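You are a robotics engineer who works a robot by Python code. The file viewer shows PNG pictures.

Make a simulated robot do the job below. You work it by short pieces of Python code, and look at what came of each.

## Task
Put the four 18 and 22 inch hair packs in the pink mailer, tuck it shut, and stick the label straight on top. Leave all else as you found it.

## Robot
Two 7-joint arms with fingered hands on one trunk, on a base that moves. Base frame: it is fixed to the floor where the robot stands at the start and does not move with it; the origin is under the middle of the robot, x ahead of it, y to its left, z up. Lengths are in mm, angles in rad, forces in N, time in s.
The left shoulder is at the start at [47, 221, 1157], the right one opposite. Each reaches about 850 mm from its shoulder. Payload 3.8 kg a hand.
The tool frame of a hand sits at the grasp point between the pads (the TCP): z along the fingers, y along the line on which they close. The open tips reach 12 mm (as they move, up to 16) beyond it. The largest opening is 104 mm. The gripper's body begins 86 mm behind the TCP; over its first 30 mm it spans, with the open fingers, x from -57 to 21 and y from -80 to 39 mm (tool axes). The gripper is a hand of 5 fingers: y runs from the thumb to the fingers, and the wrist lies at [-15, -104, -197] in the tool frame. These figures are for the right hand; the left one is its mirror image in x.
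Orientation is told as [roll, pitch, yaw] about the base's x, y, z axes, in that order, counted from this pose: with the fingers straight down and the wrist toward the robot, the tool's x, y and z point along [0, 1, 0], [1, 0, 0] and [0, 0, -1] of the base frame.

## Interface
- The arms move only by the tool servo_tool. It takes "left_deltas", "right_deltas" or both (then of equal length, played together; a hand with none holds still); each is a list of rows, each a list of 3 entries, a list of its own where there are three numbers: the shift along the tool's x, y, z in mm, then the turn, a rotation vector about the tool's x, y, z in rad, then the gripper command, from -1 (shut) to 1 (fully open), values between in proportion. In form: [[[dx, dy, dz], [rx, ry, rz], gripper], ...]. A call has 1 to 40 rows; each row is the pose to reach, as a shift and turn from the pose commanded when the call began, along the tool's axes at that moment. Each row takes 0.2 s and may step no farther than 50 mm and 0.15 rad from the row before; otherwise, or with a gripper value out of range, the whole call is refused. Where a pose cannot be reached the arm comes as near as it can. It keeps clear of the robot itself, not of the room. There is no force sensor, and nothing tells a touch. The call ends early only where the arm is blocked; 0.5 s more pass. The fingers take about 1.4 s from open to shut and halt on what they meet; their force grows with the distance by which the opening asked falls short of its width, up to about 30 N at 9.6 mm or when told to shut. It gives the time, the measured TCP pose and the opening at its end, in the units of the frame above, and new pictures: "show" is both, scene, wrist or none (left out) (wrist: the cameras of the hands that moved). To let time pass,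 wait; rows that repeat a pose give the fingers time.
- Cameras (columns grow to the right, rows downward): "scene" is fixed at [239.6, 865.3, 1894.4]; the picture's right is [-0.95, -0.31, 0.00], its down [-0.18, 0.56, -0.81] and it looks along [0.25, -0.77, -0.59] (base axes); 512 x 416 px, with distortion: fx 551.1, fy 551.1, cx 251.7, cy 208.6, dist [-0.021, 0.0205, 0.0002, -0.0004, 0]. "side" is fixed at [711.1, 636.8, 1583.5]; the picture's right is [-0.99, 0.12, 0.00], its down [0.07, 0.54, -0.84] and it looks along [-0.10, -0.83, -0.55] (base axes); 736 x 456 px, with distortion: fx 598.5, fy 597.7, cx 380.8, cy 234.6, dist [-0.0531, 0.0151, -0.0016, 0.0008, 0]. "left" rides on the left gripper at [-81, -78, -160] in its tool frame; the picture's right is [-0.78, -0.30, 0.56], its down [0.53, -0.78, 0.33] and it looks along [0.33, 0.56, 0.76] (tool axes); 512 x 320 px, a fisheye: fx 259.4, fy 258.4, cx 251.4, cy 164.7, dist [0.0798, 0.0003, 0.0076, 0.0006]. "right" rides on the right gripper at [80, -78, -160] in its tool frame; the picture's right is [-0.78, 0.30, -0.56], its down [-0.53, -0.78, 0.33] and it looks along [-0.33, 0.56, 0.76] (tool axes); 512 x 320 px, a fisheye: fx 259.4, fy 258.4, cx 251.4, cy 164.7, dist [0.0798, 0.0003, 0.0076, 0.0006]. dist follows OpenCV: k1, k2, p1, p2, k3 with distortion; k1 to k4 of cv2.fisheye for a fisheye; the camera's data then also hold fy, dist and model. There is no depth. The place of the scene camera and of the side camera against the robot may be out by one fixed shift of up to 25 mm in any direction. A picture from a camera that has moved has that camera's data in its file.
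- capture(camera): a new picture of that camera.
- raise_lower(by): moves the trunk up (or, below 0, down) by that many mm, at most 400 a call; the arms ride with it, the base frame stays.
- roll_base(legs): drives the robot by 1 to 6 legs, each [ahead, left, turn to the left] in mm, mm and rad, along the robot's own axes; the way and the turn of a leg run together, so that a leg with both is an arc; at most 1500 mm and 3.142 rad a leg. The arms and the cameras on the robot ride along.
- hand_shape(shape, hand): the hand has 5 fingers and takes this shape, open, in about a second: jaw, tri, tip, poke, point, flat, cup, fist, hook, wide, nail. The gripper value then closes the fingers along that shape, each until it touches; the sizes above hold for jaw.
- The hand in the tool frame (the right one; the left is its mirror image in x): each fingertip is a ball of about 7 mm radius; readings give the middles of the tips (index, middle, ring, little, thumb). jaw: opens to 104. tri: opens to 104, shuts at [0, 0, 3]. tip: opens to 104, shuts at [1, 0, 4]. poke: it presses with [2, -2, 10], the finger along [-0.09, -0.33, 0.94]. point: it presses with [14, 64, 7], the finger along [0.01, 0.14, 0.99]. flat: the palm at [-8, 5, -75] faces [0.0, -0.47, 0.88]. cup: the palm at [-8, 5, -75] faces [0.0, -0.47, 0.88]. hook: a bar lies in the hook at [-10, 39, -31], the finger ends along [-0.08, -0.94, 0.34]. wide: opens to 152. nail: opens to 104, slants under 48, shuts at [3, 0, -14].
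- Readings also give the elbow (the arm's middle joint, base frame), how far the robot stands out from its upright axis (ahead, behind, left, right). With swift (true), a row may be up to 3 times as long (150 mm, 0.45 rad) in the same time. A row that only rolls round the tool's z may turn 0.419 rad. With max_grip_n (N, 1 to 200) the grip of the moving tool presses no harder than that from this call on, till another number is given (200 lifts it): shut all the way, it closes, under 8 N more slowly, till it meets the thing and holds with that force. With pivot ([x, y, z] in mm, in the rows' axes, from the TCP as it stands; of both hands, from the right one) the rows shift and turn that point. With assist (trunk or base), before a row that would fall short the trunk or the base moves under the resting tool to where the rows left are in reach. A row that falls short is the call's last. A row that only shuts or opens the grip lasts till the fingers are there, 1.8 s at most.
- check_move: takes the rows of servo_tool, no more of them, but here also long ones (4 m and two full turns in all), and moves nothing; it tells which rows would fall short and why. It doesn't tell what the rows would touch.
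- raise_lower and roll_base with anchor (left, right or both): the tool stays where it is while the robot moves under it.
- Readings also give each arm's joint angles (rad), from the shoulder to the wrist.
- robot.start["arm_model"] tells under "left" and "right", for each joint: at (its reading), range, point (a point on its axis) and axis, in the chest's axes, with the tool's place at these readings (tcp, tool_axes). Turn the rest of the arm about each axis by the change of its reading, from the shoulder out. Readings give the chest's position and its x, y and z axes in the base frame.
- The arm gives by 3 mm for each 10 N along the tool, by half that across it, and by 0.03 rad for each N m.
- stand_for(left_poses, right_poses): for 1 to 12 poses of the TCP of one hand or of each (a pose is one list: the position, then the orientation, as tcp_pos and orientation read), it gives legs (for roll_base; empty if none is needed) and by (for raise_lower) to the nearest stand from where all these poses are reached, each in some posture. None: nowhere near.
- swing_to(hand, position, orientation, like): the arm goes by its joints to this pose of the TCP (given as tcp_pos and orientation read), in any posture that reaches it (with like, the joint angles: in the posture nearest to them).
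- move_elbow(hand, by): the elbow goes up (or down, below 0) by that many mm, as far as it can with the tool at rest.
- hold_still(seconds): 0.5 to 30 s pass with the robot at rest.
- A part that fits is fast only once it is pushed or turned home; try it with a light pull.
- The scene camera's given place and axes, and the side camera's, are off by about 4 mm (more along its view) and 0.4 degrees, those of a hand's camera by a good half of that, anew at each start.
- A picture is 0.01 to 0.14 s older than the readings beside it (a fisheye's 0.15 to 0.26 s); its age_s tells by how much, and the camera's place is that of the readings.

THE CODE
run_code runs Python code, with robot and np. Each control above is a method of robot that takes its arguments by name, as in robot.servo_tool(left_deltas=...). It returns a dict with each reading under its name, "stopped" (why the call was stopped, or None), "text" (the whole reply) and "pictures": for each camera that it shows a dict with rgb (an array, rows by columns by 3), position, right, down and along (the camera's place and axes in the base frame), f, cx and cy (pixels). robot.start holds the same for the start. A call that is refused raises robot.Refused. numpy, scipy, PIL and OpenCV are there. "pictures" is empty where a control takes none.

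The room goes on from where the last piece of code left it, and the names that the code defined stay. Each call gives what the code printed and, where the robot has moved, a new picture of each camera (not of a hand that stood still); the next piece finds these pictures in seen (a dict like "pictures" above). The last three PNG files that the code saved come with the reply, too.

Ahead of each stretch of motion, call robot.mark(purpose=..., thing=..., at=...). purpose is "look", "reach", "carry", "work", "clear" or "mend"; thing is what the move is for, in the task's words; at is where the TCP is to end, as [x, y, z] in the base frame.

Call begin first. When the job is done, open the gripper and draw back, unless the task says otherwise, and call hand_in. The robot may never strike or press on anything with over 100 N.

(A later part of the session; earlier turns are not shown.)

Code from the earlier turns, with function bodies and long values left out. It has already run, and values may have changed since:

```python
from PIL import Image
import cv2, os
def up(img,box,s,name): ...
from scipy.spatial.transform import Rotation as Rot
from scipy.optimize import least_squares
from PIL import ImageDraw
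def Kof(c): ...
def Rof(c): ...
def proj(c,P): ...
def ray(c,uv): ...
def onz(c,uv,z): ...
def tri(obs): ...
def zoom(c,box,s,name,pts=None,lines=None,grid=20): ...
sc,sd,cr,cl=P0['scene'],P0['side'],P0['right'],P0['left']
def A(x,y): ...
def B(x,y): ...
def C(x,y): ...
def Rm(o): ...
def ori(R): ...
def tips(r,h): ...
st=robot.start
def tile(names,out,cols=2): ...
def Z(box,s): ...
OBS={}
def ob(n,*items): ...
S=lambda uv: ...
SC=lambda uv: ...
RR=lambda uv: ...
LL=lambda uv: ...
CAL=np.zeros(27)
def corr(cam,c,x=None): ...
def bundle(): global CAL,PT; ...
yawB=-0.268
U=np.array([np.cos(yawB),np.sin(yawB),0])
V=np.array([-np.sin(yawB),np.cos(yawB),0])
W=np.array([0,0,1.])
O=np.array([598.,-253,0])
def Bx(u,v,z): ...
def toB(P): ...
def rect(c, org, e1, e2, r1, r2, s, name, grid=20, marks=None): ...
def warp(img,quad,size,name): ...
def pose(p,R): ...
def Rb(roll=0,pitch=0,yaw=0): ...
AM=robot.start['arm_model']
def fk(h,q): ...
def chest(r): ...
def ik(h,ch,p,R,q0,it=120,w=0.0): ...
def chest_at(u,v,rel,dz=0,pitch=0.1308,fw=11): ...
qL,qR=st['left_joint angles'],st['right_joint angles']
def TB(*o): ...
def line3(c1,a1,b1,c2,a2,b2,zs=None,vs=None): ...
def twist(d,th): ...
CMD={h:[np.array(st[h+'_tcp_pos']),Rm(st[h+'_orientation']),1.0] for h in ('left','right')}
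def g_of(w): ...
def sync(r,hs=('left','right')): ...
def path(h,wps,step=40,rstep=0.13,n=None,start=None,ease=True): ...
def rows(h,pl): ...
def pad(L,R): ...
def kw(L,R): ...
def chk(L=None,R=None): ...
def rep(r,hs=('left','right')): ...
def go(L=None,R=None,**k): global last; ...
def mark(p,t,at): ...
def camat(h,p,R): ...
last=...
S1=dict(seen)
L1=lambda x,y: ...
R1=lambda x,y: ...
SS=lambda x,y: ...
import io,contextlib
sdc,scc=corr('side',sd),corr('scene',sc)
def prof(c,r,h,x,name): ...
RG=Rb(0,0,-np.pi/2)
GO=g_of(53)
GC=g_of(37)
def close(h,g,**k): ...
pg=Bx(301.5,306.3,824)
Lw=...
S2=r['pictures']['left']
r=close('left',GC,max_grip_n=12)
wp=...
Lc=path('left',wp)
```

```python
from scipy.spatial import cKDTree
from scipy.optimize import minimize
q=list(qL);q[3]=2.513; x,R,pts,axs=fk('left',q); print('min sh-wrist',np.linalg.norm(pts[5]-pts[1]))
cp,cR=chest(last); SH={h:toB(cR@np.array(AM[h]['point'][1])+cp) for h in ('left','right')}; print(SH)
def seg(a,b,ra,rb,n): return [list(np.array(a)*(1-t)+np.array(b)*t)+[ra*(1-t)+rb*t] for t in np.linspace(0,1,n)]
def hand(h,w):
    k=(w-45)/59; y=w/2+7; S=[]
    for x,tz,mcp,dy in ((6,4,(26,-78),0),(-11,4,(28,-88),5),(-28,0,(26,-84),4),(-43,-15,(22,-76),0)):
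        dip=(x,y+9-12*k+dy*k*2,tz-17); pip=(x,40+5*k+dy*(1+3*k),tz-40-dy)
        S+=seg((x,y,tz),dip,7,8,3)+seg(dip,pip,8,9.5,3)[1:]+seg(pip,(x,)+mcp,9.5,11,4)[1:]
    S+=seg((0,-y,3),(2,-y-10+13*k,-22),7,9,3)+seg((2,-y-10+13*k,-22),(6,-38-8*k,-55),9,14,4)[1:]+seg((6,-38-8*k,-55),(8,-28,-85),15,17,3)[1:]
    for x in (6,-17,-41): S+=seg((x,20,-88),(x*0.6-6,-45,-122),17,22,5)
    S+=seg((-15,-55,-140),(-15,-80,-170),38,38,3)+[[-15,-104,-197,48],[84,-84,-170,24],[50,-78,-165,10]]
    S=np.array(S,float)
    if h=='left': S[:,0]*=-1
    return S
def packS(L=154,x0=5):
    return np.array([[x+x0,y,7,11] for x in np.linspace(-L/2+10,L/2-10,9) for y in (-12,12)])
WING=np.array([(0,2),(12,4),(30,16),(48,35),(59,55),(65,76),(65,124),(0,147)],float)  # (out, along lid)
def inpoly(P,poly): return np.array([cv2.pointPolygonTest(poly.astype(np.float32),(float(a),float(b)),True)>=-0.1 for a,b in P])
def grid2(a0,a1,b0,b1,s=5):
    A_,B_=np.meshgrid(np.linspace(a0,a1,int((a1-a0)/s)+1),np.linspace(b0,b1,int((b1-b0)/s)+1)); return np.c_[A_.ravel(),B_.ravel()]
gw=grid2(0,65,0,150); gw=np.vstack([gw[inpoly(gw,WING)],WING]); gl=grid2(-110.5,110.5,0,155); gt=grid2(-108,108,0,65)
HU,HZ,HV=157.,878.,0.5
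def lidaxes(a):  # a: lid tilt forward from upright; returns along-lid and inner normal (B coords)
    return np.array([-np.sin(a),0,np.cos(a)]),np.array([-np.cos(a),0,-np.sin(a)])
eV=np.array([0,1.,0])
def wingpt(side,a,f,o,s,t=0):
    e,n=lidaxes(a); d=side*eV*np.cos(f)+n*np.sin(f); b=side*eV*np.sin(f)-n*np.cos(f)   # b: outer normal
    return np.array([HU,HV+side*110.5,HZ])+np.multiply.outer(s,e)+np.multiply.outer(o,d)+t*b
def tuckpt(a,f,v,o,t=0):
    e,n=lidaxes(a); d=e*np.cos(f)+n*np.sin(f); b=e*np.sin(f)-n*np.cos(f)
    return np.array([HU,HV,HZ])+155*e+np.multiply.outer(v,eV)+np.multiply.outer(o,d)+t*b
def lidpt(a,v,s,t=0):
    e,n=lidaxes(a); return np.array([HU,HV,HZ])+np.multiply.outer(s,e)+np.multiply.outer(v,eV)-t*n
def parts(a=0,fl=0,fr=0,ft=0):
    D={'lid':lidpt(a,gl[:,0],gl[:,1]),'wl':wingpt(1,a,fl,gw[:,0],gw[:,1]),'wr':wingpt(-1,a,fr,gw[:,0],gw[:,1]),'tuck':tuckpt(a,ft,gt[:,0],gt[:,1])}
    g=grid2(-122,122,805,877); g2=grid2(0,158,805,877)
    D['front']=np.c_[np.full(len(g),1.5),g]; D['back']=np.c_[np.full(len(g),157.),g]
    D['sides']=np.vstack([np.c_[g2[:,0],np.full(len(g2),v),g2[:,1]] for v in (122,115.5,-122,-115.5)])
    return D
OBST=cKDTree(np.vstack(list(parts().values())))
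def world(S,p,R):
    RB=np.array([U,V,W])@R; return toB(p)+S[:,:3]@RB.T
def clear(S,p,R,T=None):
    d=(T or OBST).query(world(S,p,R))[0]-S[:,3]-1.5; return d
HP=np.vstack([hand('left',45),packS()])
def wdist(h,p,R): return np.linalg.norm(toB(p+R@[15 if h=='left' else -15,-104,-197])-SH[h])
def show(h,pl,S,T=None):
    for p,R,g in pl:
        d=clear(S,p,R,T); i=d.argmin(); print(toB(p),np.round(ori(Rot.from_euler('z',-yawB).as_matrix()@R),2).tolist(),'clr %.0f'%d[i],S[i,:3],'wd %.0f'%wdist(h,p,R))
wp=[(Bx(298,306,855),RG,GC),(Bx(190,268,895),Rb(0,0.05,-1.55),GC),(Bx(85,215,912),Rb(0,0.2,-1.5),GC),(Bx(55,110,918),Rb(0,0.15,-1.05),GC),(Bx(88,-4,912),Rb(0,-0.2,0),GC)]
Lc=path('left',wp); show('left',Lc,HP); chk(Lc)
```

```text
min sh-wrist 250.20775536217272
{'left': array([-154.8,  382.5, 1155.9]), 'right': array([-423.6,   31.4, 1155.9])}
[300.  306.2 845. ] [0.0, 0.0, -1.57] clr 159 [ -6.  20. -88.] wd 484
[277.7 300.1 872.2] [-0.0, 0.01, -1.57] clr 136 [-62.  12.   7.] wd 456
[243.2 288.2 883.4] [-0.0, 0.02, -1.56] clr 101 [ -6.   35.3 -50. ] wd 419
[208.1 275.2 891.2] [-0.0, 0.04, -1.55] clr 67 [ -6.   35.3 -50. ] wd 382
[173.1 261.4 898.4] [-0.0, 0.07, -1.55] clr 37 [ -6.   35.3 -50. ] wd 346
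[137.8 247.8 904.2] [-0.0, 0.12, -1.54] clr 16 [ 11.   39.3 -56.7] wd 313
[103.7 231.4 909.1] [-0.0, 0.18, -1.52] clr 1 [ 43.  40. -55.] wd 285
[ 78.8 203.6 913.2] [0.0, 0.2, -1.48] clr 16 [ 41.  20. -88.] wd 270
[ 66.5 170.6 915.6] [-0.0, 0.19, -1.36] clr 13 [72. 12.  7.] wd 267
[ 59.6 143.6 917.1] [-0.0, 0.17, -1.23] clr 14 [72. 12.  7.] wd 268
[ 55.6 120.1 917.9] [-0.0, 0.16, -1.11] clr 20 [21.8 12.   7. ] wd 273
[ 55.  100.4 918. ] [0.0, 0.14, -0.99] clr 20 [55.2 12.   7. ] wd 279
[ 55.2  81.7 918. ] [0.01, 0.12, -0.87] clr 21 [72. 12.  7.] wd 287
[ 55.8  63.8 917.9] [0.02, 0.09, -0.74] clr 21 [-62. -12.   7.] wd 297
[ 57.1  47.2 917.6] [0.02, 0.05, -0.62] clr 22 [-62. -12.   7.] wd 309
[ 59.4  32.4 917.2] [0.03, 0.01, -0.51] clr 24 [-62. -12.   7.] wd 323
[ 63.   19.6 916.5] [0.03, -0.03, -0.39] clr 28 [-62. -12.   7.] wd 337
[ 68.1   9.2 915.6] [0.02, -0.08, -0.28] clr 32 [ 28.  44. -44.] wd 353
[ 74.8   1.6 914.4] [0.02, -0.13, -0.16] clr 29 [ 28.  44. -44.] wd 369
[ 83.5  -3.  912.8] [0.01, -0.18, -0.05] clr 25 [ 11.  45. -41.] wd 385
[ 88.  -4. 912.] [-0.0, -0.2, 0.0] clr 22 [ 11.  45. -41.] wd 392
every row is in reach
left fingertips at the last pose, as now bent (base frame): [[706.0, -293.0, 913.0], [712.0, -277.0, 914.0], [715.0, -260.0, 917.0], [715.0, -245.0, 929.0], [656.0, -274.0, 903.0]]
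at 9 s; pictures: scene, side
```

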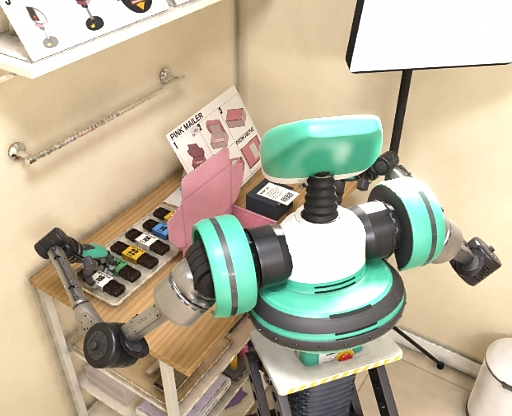

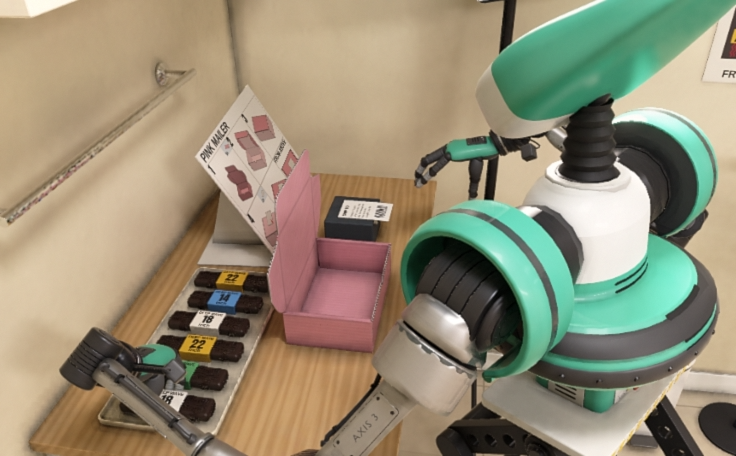

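```python
def W6(x,g): return (Bx(*x[:3]),Rb(*x[3:6]),g)
def optimise(h,s0,mids,tail,S,g,head=[],clr=22,wd=272,T=None,zmin=None,it=40):
    sc_=np.array([30,30,30,.2,.2,.2]); m0=np.array(mids,float)
    def mk(x): return head+[W6(m,g) for m in m0+x.reshape(-1,6)*sc_]+tail
    def f(x):
        pl=path(h,mk(x),n=30,start=s0,ease=False); r=[]
        for p,R,_ in pl:
            r.append(max(0,clr-clear(S,p,R,T).min())/2); r.append(max(0,wd-wdist(h,p,R))/2)
        P_=np.array([s0[0]]+[p for p,_,_ in pl]); r+=list(np.linalg.norm(np.diff(P_,axis=0),axis=1)/12)
        r+=list(np.linalg.norm(np.diff(P_,2,axis=0),axis=1)/8)
        return np.r_[r,x*0.5]
    s=least_squares(f,np.zeros(m0.size),max_nfev=it,diff_step=None,x_scale=1.0,method='trf')
    m=m0+s.x.reshape(-1,6)*sc_; print(np.round(m,2).tolist()); return m
mids=optimise('left',CMD['left'],[(170,280,895,0,0.1,-1.55),(75,225,912,0,0.25,-1.55),(52,110,918,0,0.12,-1.0)],[(Bx(88,-4,912),Rb(0,-0.2,0),GC)],HP,GC,head=[(Bx(296,306,852),RG,GC)],clr=20)
Lc=path('left',[(Bx(296,306,852),RG,GC)]+[W6(m,GC) for m in mids]+[(Bx(88,-4,912),Rb(0,-0.2,0),GC)],step=44,rstep=0.14); show('left',Lc,HP); chk(Lc)
```

```text
[[166.41, 281.11, 897.35, 0.13, 0.08, -1.68], [77.66, 233.54, 906.07, 0.01, 0.35, -1.51], [60.2, 127.03, 920.58, -0.01, 0.21, -0.9]]
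[297.8 306.1 847.1] [0.0, 0.0, -1.57] clr 157 [ -6.  20. -88.] wd 482
[266.5 302.  873.4] [0.04, 0.01, -1.6] clr 126 [ -6.  20. -88.] wd 441
[226.4 295.  886. ] [0.09, 0.04, -1.64] clr 90 [ -6.   35.3 -50. ] wd 391
[185.5 286.2 894.4] [0.13, 0.07, -1.67] clr 61 [ 11.  45. -41.] wd 344
[145.1 274.  899.8] [0.12, 0.12, -1.67] clr 38 [ 28.  44. -44.] wd 304
[110.9 259.5 902.5] [0.07, 0.23, -1.62] clr 20 [ 43.  40. -55.] wd 281
[ 84.6 242.8 904.7] [0.02, 0.33, -1.55] clr 20 [ 41.  20. -88.] wd 272
[ 72.  215.4 909.2] [0.01, 0.34, -1.43] clr 20 [ 41.  20. -88.] wd 272
[ 66.6 191.6 913.4] [-0.0, 0.31, -1.3] clr 20 [ 41.  20. -88.] wd 272
[ 63.2 169.8 916.8] [-0.01, 0.28, -1.17] clr 20 [ 41.  20. -88.] wd 272
[ 61.  148.8 919.4] [-0.02, 0.25, -1.04] clr 20 [ 41.  20. -88.] wd 272
[ 60.2 128.  920.6] [-0.01, 0.21, -0.91] clr 21 [ 43.  40. -55.] wd 275
[ 60.6 107.5 920.6] [-0.0, 0.17, -0.78] clr 21 [ 43.  40. -55.] wd 280
[ 62.   87.7 920.4] [0.01, 0.13, -0.65] clr 21 [ 43.  40. -55.] wd 288
[ 64.3  68.7 920. ] [0.01, 0.08, -0.53] clr 22 [ 43.  40. -55.] wd 300
[ 67.7  50.5 919.2] [0.01, 0.02, -0.41] clr 24 [72. 12.  7.] wd 314
[ 72.2  33.4 917.9] [0.01, -0.04, -0.29] clr 23 [ 72. -12.   7.] wd 333
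[ 77.9  17.3 916. ] [0.01, -0.1, -0.17] clr 25 [ 28.  44. -44.] wd 354
[ 84.6   2.4 913.4] [0.0, -0.17, -0.05] clr 23 [ 11.  45. -41.] wd 380
[ 88.  -4. 912.] [-0.0, -0.2, 0.0] clr 22 [ 11.  45. -41.] wd 392
every row is in reach
left fingertips at the last pose, as now bent (base frame): [[706.0, -293.0, 913.0], [712.0, -277.0, 914.0], [715.0, -260.0, 917.0], [715.0, -245.0, 929.0], [656.0, -274.0, 903.0]]
at 9 s; pictures: scene, side
```

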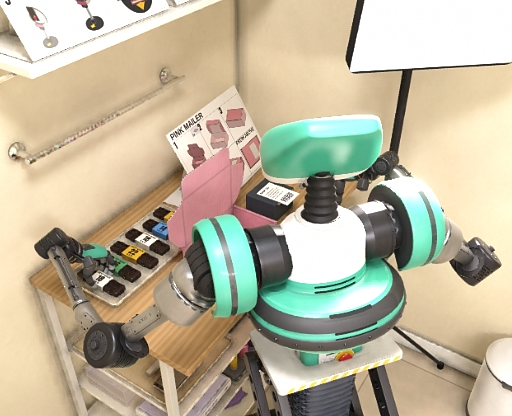

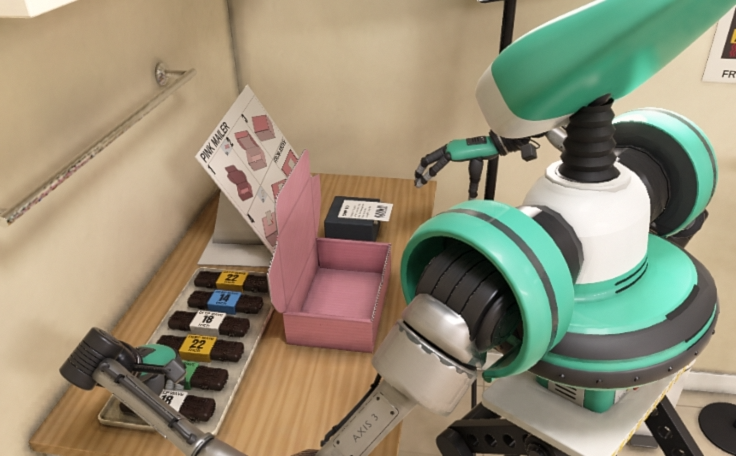

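```python
def sim(h,pl,r=None,pr=True):
    r=r or last; q=r[h+'_joint angles']; out=[]
    for p,R,g in pl:
        q,e,pts=ik(h,chest(r),p,R,q); out.append((q,e,toB(pts)))
        if pr: print(np.round(q,2).tolist(),round(e),'elb',toB(pts[3]),'wr',toB(pts[5]))
    return out
o=sim('left',Lc)
if min(x[2][3][2] for x in o)>885:
    mark('carry','first 18 inch hair pack',Bx(108,-4,828))
    r=go(Lc)
```

```text
[0.23, 0.82, 0.29, 1.57, 1.35, -1.57, -1.04] 0 elb [ 15.3 527.8 966. ] wr [ 312.8  410.5 1044.3]
[0.12, 0.82, 0.38, 1.76, 1.36, -1.59, -0.96] 0 elb [ -0.7 542.9 964.5] wr [ 277.3  403.3 1072.6]
[-0.01, 0.79, 0.46, 1.98, 1.34, -1.6, -0.91] 0 elb [-23.5 555.7 958.7] wr [ 230.5  390.9 1088. ]
[-0.11, 0.76, 0.5, 2.17, 1.31, -1.62, -0.85] 0 elb [-44.3 563.8 953.3] wr [ 184.5  376.9 1098.8]
[-0.15, 0.75, 0.48, 2.32, 1.26, -1.65, -0.71] 0 elb [-52.4 567.9 952.7] wr [ 144.6  354.8 1108.4]
[-0.09, 0.83, 0.34, 2.4, 1.2, -1.71, -0.47] 0 elb [-31.5 567.1 964. ] wr [ 115.2  316.2 1118.8]
[0.07, 0.9, 0.12, 2.44, 1.17, -1.77, -0.21] 0 elb [ -0.3 555.3 975.9] wr [  94.3  277.6 1125.5]
[0.22, 0.89, -0.05, 2.44, 1.11, -1.8, 0.01] 0 elb [ 18.6 533.2 973.3] wr [  81.1  250.4 1129.9]
[0.31, 0.84, -0.15, 2.44, 1.04, -1.82, 0.18] 0 elb [ 25.8 513.6 965.3] wr [  71.3  233.8 1132.9]
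[0.37, 0.78, -0.23, 2.44, 0.95, -1.84, 0.33] 0 elb [ 30.  494.9 957.6] wr [  61.1  219.2 1135. ]
[0.43, 0.73, -0.3, 2.43, 0.85, -1.86, 0.47] 0 elb [ 33.  476.  950.7] wr [  49.6  204.1 1135.8]
[0.48, 0.68, -0.39, 2.43, 0.73, -1.89, 0.61] 0 elb [ 35.6 455.7 944.9] wr [  36.5  186.8 1135.1]
[0.54, 0.62, -0.49, 2.41, 0.59, -1.92, 0.74] 0 elb [ 37.6 434.  940.3] wr [  22.1  167.1 1132.7]
[0.59, 0.56, -0.58, 2.38, 0.45, -1.96, 0.86] 0 elb [ 38.3 412.  936.9] wr [   7.7  146.5 1129.3]
[0.66, 0.53, -0.69, 2.34, 0.35, -1.99, 1.0] 0 elb [ 45.4 393.6 941.6] wr [  -6.4  124.8 1124.6]
[0.84, 0.57, -0.89, 2.28, 0.37, -1.99, 1.25] 0 elb [ 74.3 381.4 972.5] wr [ -19.7  101.6 1118.6]
[1.07, 0.59, -1.14, 2.21, 0.44, -1.99, 1.52] 0 elb [ 101.2  362.3 1013.9] wr [ -31.9   77.1 1110.9]
[1.3, 0.55, -1.37, 2.13, 0.53, -1.99, 1.78] 0 elb [ 117.8  335.5 1058.1] wr [ -42.4   51.1 1101.5]
[1.49, 0.47, -1.57, 2.03, 0.63, -1.99, 2.0] 0 elb [ 121.8  304.1 1097.3] wr [ -50.7   23.7 1090.2]
[1.55, 0.42, -1.64, 1.98, 0.68, -1.99, 2.08] 0 elb [ 120.   289.5 1112.2] wr [ -53.5   11.  1084.5]
t 13.0 stopped None
left B [ 88.6  -3.7 910.3] rpy [-0.001, -0.2, 0.001] err [ 0.6  0.3 -1.7] open 39.6 q [1.49, 0.43, -1.6, 1.98, 0.62, -2.01, 2.05] elb [ 116.9  290.9 1096.6]
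at 13 s; pictures: scene, left, side
```

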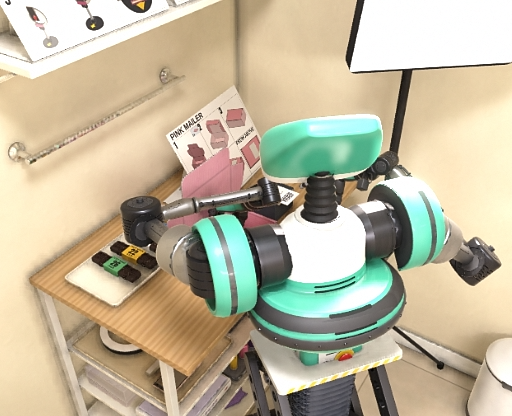

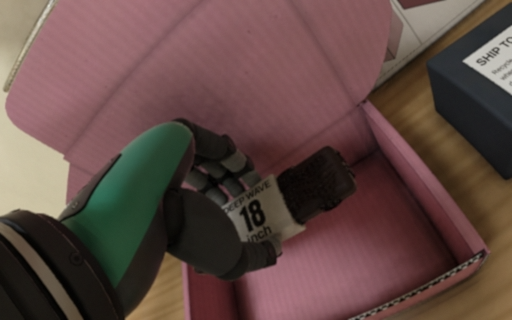

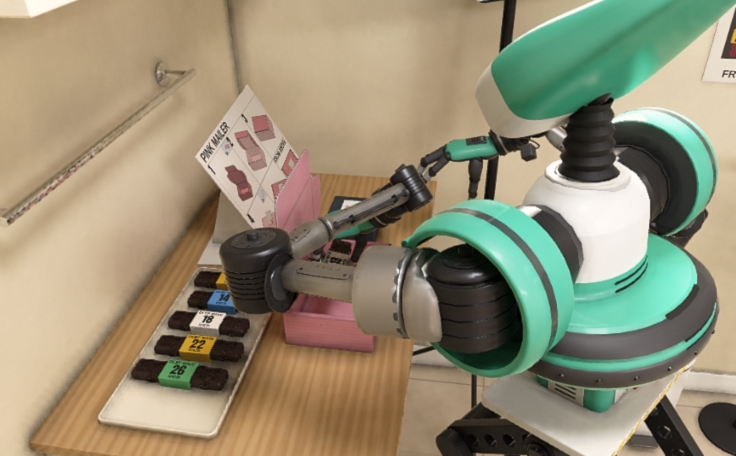

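```python
S3=dict(seen); c3=robot.capture(camera='right')['pictures']['right']; S3['right']=c3
print(last['left_fingertips'])
pL,RL=np.array(last['left_tcp_pos']),Rm(last['left_orientation'])
def spheres(c,box,s,name,S,p,R):
    zoom(c,box,s,name); im=Image.open(name); d=ImageDraw.Draw(im)
    Pw=p+S[:,:3]@R.T; uv=proj(c,Pw)
    for (u,v),P_,rad in zip(uv,Pw,S[:,3]):
        rr=rad/np.linalg.norm(P_-c['position'])*c['f']*s; x,y=(u-box[0]+.5)*s,(v-box[1]+.5)*s; d.ellipse([x-rr,y-rr,x+rr,y+rr],outline=(0,255,255))
    im.save(name)
spheres(corr('right',c3),(0,0,260,200),5,'a.png',hand('left',41),pL,RL)
zoom(corr('left',S3['left']),(170,60,510,320),3.6,'b.png',lines=[[Bx(3,-114,878),Bx(155,-114,878),Bx(155,-114,808),Bx(3,-114,808)],[Bx(155,-114,808),Bx(155,114,808)],[Bx(1.5,-122,878),Bx(1.5,122,878)]])
for u,pt in ((104,-0.2),(110,-0.25),(114,-0.3),(116,-0.35)):
    for w in (41,52):
        Sx=hand('left',w); d=clear(Sx,Bx(u,-4,829),Rb(0,pt,0)); print(u,pt,w,d.min().round(1),Sx[d.argmin(),:3])
for u,pt in ((48,0),(55,0),(55,0.1),(50,0.15),(58,0.05)):
    for w in (41,52):
        Sx=hand('left',w); d=clear(Sx,Bx(u,-4,828),Rb(0,pt,0)); print(u,pt,w,d.min().round(1),Sx[d.argmin(),:3])
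```

```text
[[-6.1, 27.2, 4.3], [11.0, 27.2, 4.1], [27.6, 26.9, 0.3], [42.8, 24.7, -13.0], [-1.7, -28.7, 3.0]]
104 -0.2 41 7.4 [ 11.   43.6 -41. ]
104 -0.2 52 3.8 [ 11.   47.4 -41. ]
110 -0.25 41 4.0 [ 11.   43.6 -41. ]
110 -0.25 52 0.4 [ 11.   44.6 -27. ]
114 -0.3 41 1.8 [ -6.   37.3 -13. ]
114 -0.3 52 -1.9 [ 11.   41.8 -13. ]
116 -0.35 41 1.2 [ -6.   37.3 -13. ]
116 -0.35 52 -2.9 [ 11.   41.8 -13. ]
48 0 41 -5.0 [ -4.7 -37.8 -44. ]
48 0 52 -7.0 [ -4.7 -39.8 -44. ]
55 0 41 1.6 [ -6.  -37.5 -55. ]
55 0 52 -0.0 [ -4.7 -39.8 -44. ]
55 0.1 41 6.6 [ -4.7 -37.8 -44. ]
55 0.1 52 4.2 [ -2.  -41.5 -22. ]
50 0.15 41 3.4 [ -2.  -38.4 -22. ]
50 0.15 52 0.3 [ -2.  -41.5 -22. ]
58 0.05 41 7.3 [ -4.7 -37.8 -44. ]
58 0.05 52 5.3 [ -4.7 -39.8 -44. ]
at 13 s; pictures: a.png, b.png
```

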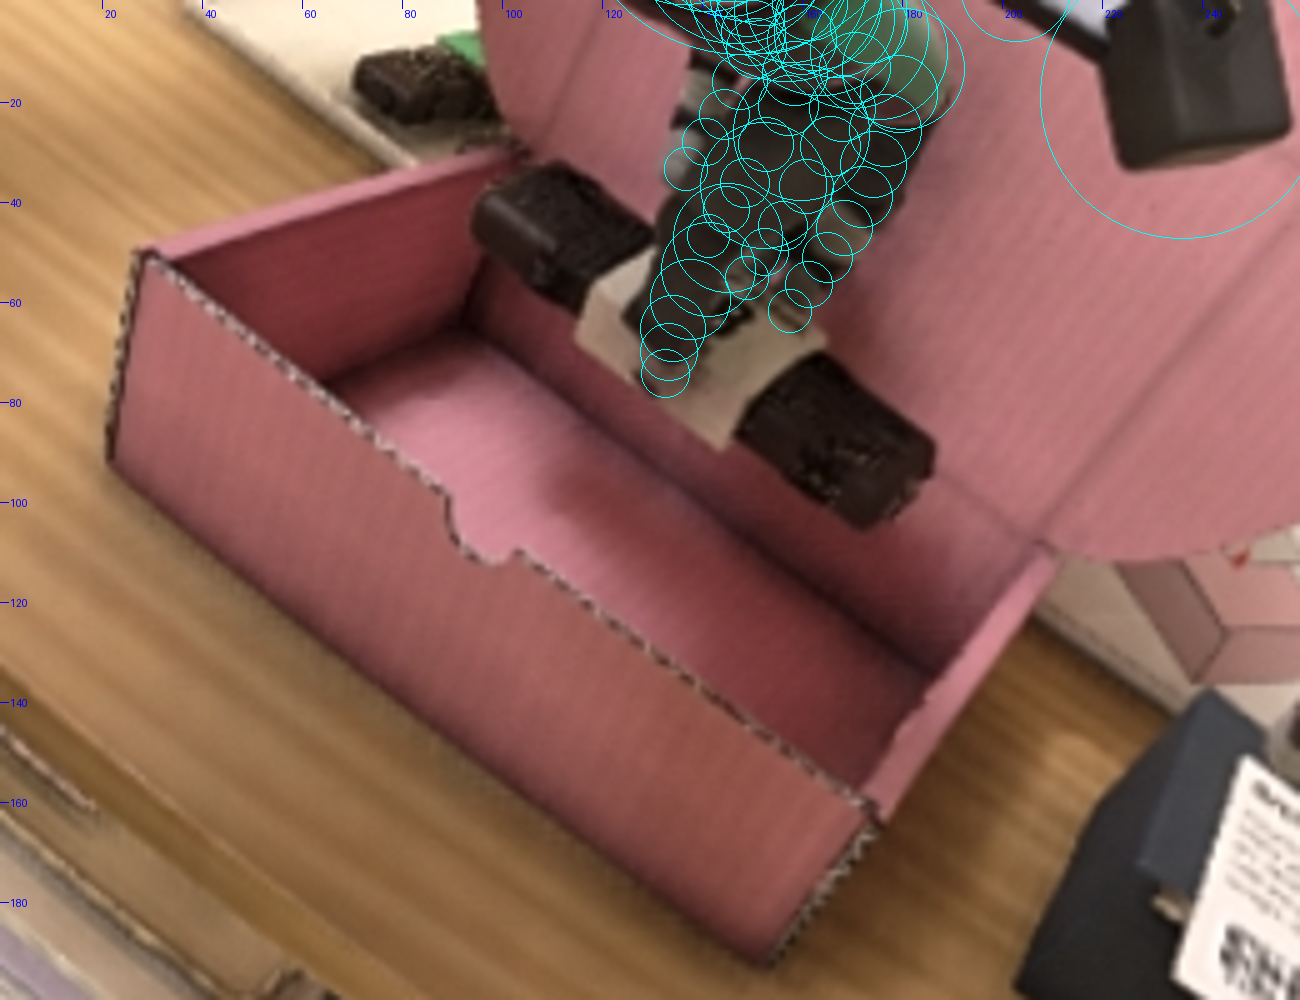

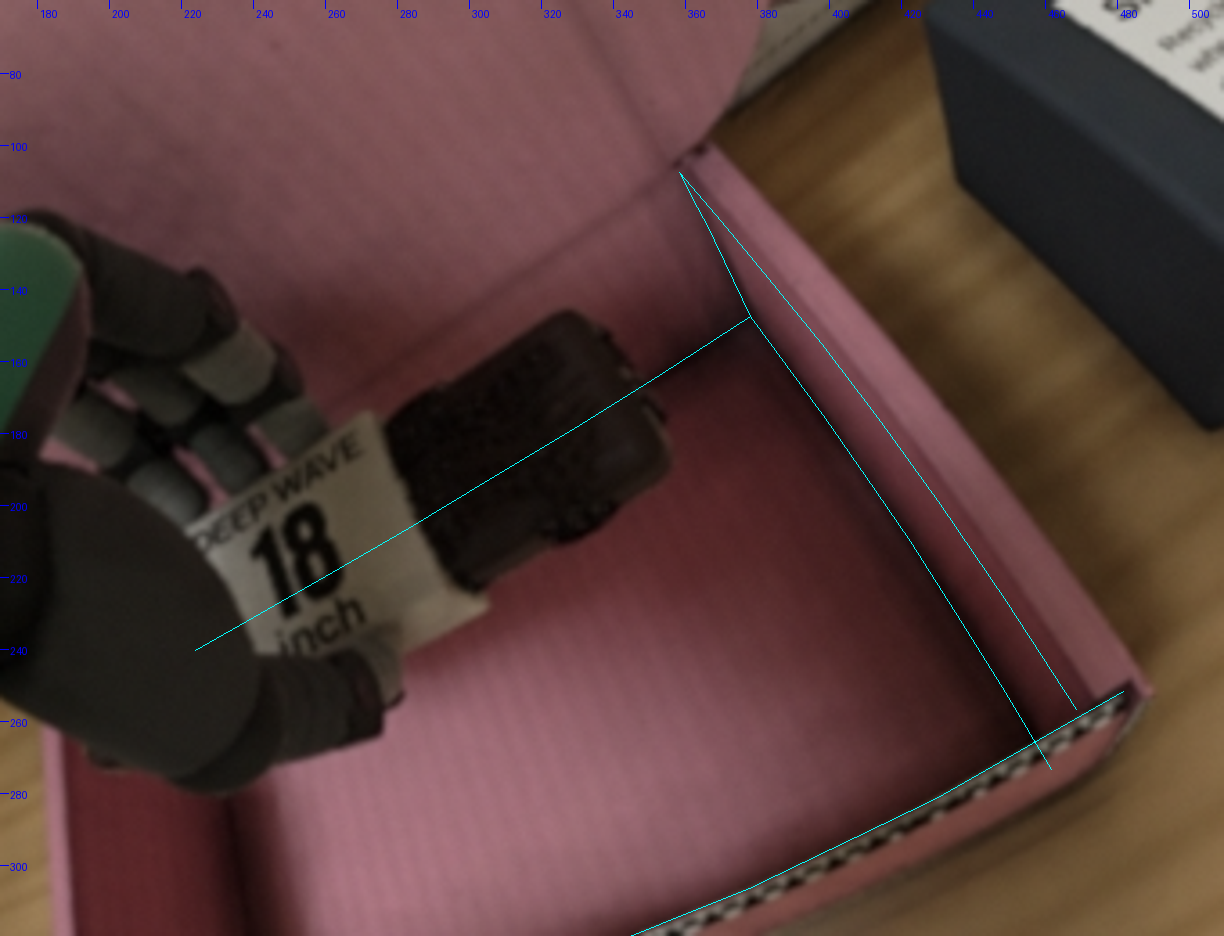

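```python
Rp=Rb(0,-0.22,0); GR=g_of(51)
Ld=[(Bx(98,-4,890),Rb(0,-0.21,0),GC),(Bx(106,-4,860),Rp,GC),(Bx(108,-4,838),Rp,GC),(Bx(108,-4,831),Rp,GC)]
o=sim('left',Ld)
r=go(Ld)
mark('clear','first 18 inch hair pack',Bx(108,-4,831))
r=close('left',GR,show='wrist'); print(r['left_fingertips'])
zoom(r['pictures']['left'],(170,60,510,320),3.6,'b.png')
H0=hand('left',53)
def armclr(o,T=None):
    out=[]
    for q,e,pts in o:
        S=np.array(seg(pts[3],pts[5],36,30,10)+[list(pts[3])+[62]]+seg(pts[1],pts[3],55,35,6))
        out.append(((T or OBST).query(S[:,:3])[0]-S[:,3]).min())
    return np.array(out)
head=[(Bx(103,-4,862),Rp,GR)]
tail=[(Bx(275,135,895),RG,GR),(Bx(310,108.7,862),RG,GR)]
m2=optimise('left',CMD['left'],[(70,20,905,0,-0.05,-0.3),(58,125,912,0,0.2,-1.0),(85,235,905,0,0.33,-1.55),(170,270,897,0.1,0.08,-1.65),(255,215,897,0,0,-1.57)],tail[1:],H0,GR,head=head,clr=18,it=25)
Lb=path('left',head+[W6(m,GR) for m in m2]+tail[1:],step=46,rstep=0.145); show('left',Lb,H0); o=sim('left',Lb); print(armclr(o))
```

```text
[1.47, 0.43, -1.63, 1.95, 0.58, -1.97, 2.05] 0 elb [ 118.1  295.4 1091.6] wr [ -45.3   11.1 1061.2]
[1.44, 0.43, -1.68, 1.9, 0.53, -1.91, 2.07] 0 elb [ 115.9  297.2 1080.7] wr [ -39.    11.1 1029.7]
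[1.41, 0.43, -1.71, 1.87, 0.5, -1.87, 2.09] 0 elb [ 113.2  297.  1072. ] wr [ -37.    11.1 1007.7]
[1.4, 0.42, -1.72, 1.86, 0.49, -1.86, 2.09] 0 elb [ 112.2  296.6 1069.1] wr [ -37.    11.2 1000.7]
t 14.0 stopped None
left B [106.8  -3.8 830.1] rpy [0.001, -0.216, -0.001] err [-1.2  0.2 -0.9] open 39.6 q [1.46, 0.42, -1.78, 1.87, 0.55, -1.84, 2.14] elb [ 115.9  292.7 1083.8]
t 15.2 stopped None
left B [106.4  -3.4 830.1] rpy [0.001, -0.216, -0.003] err [-1.6  0.6 -0.9] open 51.0 q [1.46, 0.42, -1.78, 1.87, 0.55, -1.84, 2.14] elb [ 113.6  292.9 1081.5]
[[-5.2, 32.1, 3.6], [11.0, 34.3, 4.1], [26.8, 33.0, 0.1], [42.9, 30.3, -12.5], [-0.9, -33.8, 3.1]]
[[72.9, 26.82, 894.95, 0.04, -0.15, -0.27], [59.9, 138.44, 916.26, -0.05, 0.25, -0.95], [78.05, 230.58, 894.5, -0.02, 0.28, -1.51], [135.3, 249.57, 882.29, 0.08, 0.02, -1.6], [231.2, 196.0, 875.75, -0.01, -0.01, -1.57]]
[104.7  -4.  855.6] [-0.0, -0.22, -0.0] clr 4 [ 11.   47.7 -41. ] wd 410
[ 86.8   7.2 883.3] [0.02, -0.2, -0.11] clr 20 [ 11.   47.7 -41. ] wd 377
[ 74.4  23.1 893.3] [0.03, -0.16, -0.25] clr 28 [ 28.   46.3 -44. ] wd 345
[ 69.5  41.1 900.2] [0.04, -0.1, -0.37] clr 28 [ 43.   40.9 -32. ] wd 319
[ 66.   59.7 905.8] [0.03, -0.02, -0.49] clr 26 [ 43.   40.7 -55. ] wd 300
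[ 63.3  78.7 910.2] [0.01, 0.07, -0.6] clr 22 [ 43.   40.7 -55. ] wd 289
[ 61.4  98.8 913.5] [-0.02, 0.16, -0.71] clr 19 [ 43.   40.7 -55. ] wd 284
[ 60.2 120.5 915.7] [-0.04, 0.22, -0.84] clr 18 [ 43.   40.7 -55. ] wd 282
[ 60.  143.4 916.1] [-0.05, 0.26, -0.98] clr 18 [11.  33.5  4. ] wd 278
[ 61.5 165.8 913.4] [-0.05, 0.28, -1.12] clr 18 [ 41.  20. -88.] wd 274
[ 64.6 188.  908.5] [-0.04, 0.29, -1.25] clr 18 [ 41.  20. -88.] wd 272
[ 69.6 210.3 902.1] [-0.03, 0.3, -1.39] clr 18 [ 41.  20. -88.] wd 272
[ 79.4 232.2 893.8] [-0.01, 0.28, -1.52] clr 18 [ 41.  20. -88.] wd 274
[ 97.3 242.2 888.6] [0.03, 0.17, -1.57] clr 17 [ 43.   40.7 -55. ] wd 276
[121.2 248.4 884.2] [0.08, 0.06, -1.6] clr 20 [ 43.   40.7 -55. ] wd 290
[163.5 241.5 880. ] [0.05, 0.0, -1.59] clr 19 [ 11.   47.7 -41. ] wd 337
[201.9 218.  877.9] [0.01, -0.01, -1.58] clr 26 [ -6.  20. -88.] wd 384
[237.8 190.8 875. ] [-0.01, -0.01, -1.57] clr 57 [ -6.  20. -88.] wd 426
[270.4 160.  870.4] [-0.01, -0.01, -1.57] clr 60 [ -84.  -84. -170.] wd 465
[298.7 125.3 864.8] [-0.0, -0.01, -1.57] clr 49 [ -84.  -84. -170.] wd 502
[310.  108.7 862. ] [0.0, 0.0, -1.57] clr 52 [ -84.  -84. -170.] wd 518
[1.49, 0.43, -1.75, 1.9, 0.58, -1.88, 2.12] 0 elb [ 117.3  292.3 1092.6] wr [ -40.3   11.1 1025.3]
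[1.54, 0.48, -1.72, 2.04, 0.62, -1.89, 2.05] 0 elb [ 124.7  306.9 1107.6] wr [ -52.3   34.  1056.4]
[1.58, 0.57, -1.72, 2.17, 0.64, -1.83, 1.96] 0 elb [ 131.8  331.8 1117.9] wr [ -54.2   64.  1071.8]
[1.6, 0.69, -1.71, 2.27, 0.68, -1.72, 1.84] 0 elb [ 136.7  365.5 1127.4] wr [ -43.3   92.8 1086.4]
[1.63, 0.82, -1.69, 2.34, 0.76, -1.6, 1.7] 0 elb [ 137.1  402.5 1135.1] wr [ -25.3  118.  1101.6]
[1.64, 0.95, -1.66, 2.38, 0.87, -1.48, 1.54] 0 elb [ 132.8  438.4 1141.2] wr [  -3.9  140.  1114.6]
[1.66, 1.06, -1.64, 2.39, 1.0, -1.37, 1.35] 0 elb [ 124.6  471.  1145.8] wr [  18.4  160.  1124.4]
[1.67, 1.17, -1.63, 2.4, 1.14, -1.29, 1.13] 0 elb [ 113.9  499.6 1148.8] wr [  38.7  179.6 1130.4]
[1.67, 1.26, -1.63, 2.42, 1.23, -1.23, 0.91] 0 elb [ 101.4  524.9 1150.4] wr [  52.4  199.8 1132.5]
[1.67, 1.35, -1.63, 2.43, 1.3, -1.2, 0.69] 0 elb [  88.1  546.5 1150.8] wr [  62.7  218.8 1130.7]
[1.67, 1.43, -1.64, 2.44, 1.36, -1.17, 0.46] 0 elb [  74.3  565.3 1150.7] wr [  72.7  237.  1126.7]
[1.65, 1.51, -1.65, 2.44, 1.42, -1.14, 0.22] 0 elb [  59.2  582.8 1150.7] wr [  82.8  255.7 1120.7]
[1.64, 1.6, -1.67, 2.43, 1.47, -1.1, -0.03] 0 elb [  40.   601.5 1151.1] wr [  94.6  279.1 1112. ]
[1.62, 1.71, -1.69, 2.42, 1.5, -0.96, -0.23] 0 elb [  13.2  622.6 1152.9] wr [ 105.3  310.7 1101.4]
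[1.61, 1.79, -1.73, 2.37, 1.59, -0.81, -0.47] 0 elb [  -7.1  635.6 1154.4] wr [ 123.6  340.7 1088. ]
[1.62, 1.72, -1.75, 2.2, 1.76, -0.77, -0.64] 0 elb [  11.   624.1 1151.5] wr [ 170.6  345.7 1077.9]
[1.64, 1.57, -1.75, 2.01, 1.86, -0.79, -0.68] 0 elb [  45.3  596.5 1148.4] wr [ 215.7  324.7 1074.1]
[1.64, 1.42, -1.74, 1.83, 1.93, -0.8, -0.71] 0 elb [  75.2  564.  1145.7] wr [ 254.1  298.  1070.7]
[1.63, 1.27, -1.73, 1.65, 1.98, -0.81, -0.75] 0 elb [  99.8  527.2 1142.3] wr [ 286.6  266.9 1066.3]
[1.62, 1.11, -1.72, 1.46, 2.02, -0.82, -0.79] 0 elb [ 119.3  485.2 1137.5] wr [ 314.2  230.9 1061.4]
[1.61, 1.03, -1.72, 1.37, 2.03, -0.83, -0.8] 0 elb [ 126.   464.4 1134.9] wr [ 325.1  213.2 1059.3]
[ 82.9  99.3 114.8 127.2 132.3 130.  120.2 111.7 113.  118.8 126.3 131.1 133.2 145.2 158.8 156.4 145.3 140.4 140.8 142.2 140.3]
at 15 s; pictures: scene, left, side, b.png
```

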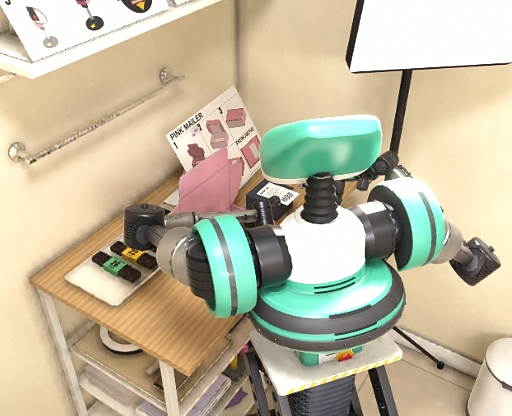

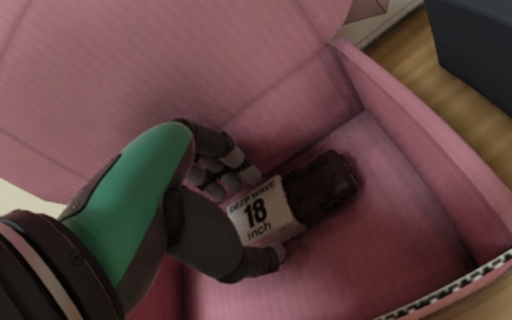

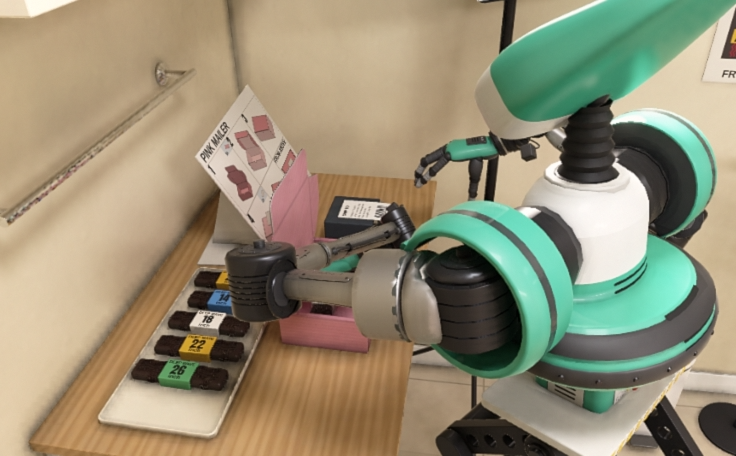

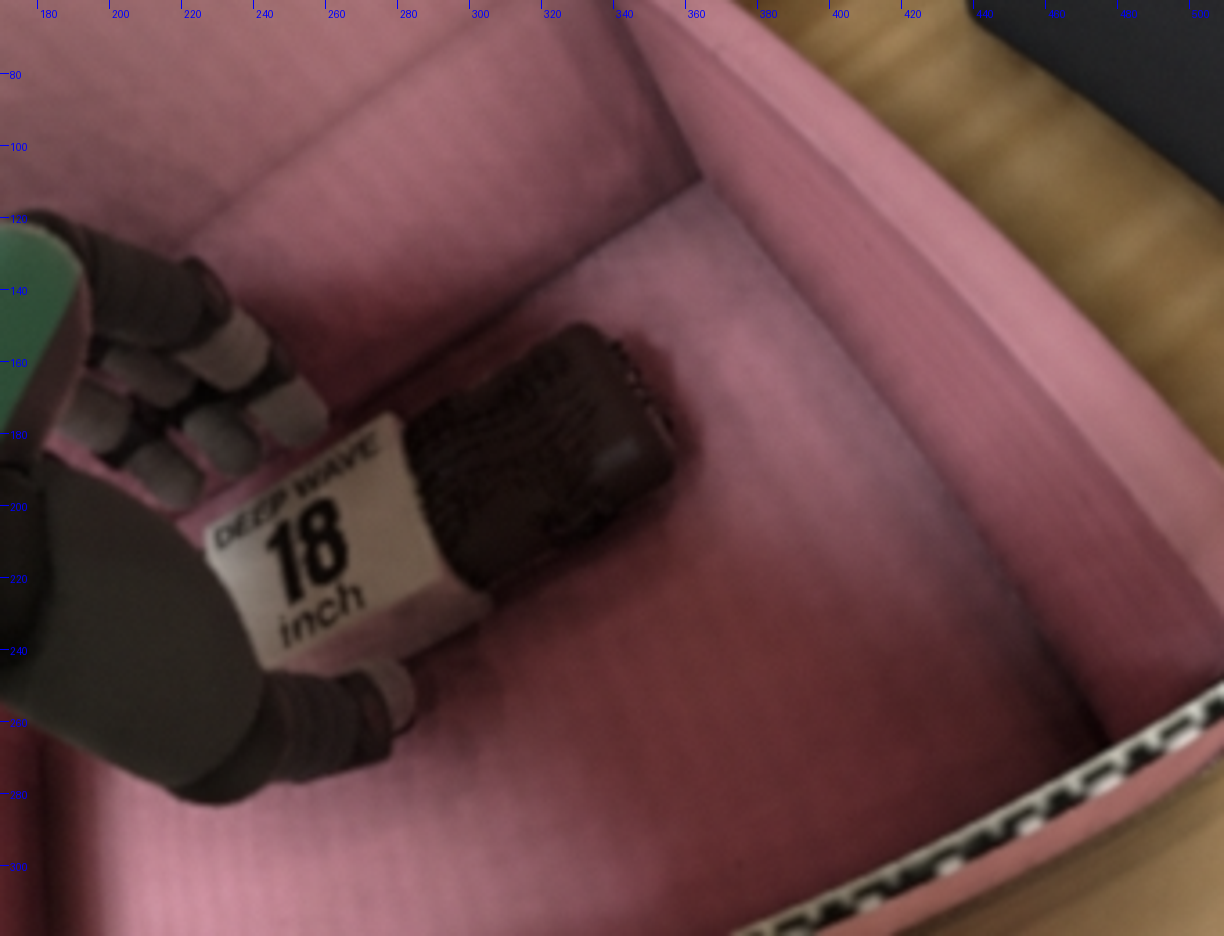

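```python
def cap(n): return corr(n,robot.capture(camera=n)['pictures'][n])
BOX=np.array([0.,0,0])  # du,dv,dyaw of the mailer against the first measure (about its centre)
def bp(P,bx=None):
    bx=BOX if bx is None else bx
    P=np.array(P,float); c,s=np.cos(bx[2]),np.sin(bx[2]); Q=P.copy(); du=P[...,0]-79; dv=P[...,1]
    Q[...,0]=79+bx[0]+c*du-s*dv; Q[...,1]=bx[1]+s*du+c*dv; return Q
def BW(P): P=np.array(P,float); return O+P[...,0:1]*U+P[...,1:2]*V+P[...,2:3]*W
def boxlines(a=0,fl=0,fr=0,ft=0,bx=None,lid=True):
    L=[[(0,123.5,805),(0,-123.5,805),(0,-123.5,878),(0,123.5,878),(0,123.5,805),(159,123.5,805),(159,123.5,878),(0,123.5,878)],[(0,-123.5,878),(158,-123.5,878)],[(3,114.5,878),(156,114.5,878)],[(3,-114.5,878),(156,-114.5,878)]]
    if lid:
        L+=[lidpt(a,np.array([-110.5,-110.5,110.5,110.5,-110.5]),np.array([0,155,155,0,0.])),wingpt(1,a,fl,WING[:,0],WING[:,1]),wingpt(-1,a,fr,WING[:,0],WING[:,1]),tuckpt(a,ft,np.array([-108,-108,-103,-90,90,103,108,108.]),np.array([0,48,60,65,65,60,48,0.]))]
    return [BW(bp(l,bx)) for l in L]
cR_=cap('right'); cS=cap('side')
zoom(cR_,(0,0,300,220),4.5,'a.png',lines=boxlines())
zoom(cS,(250,130,410,370),5,'b.png',lines=boxlines())
```

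```text
at 15 s; pictures: a.png, b.png
```

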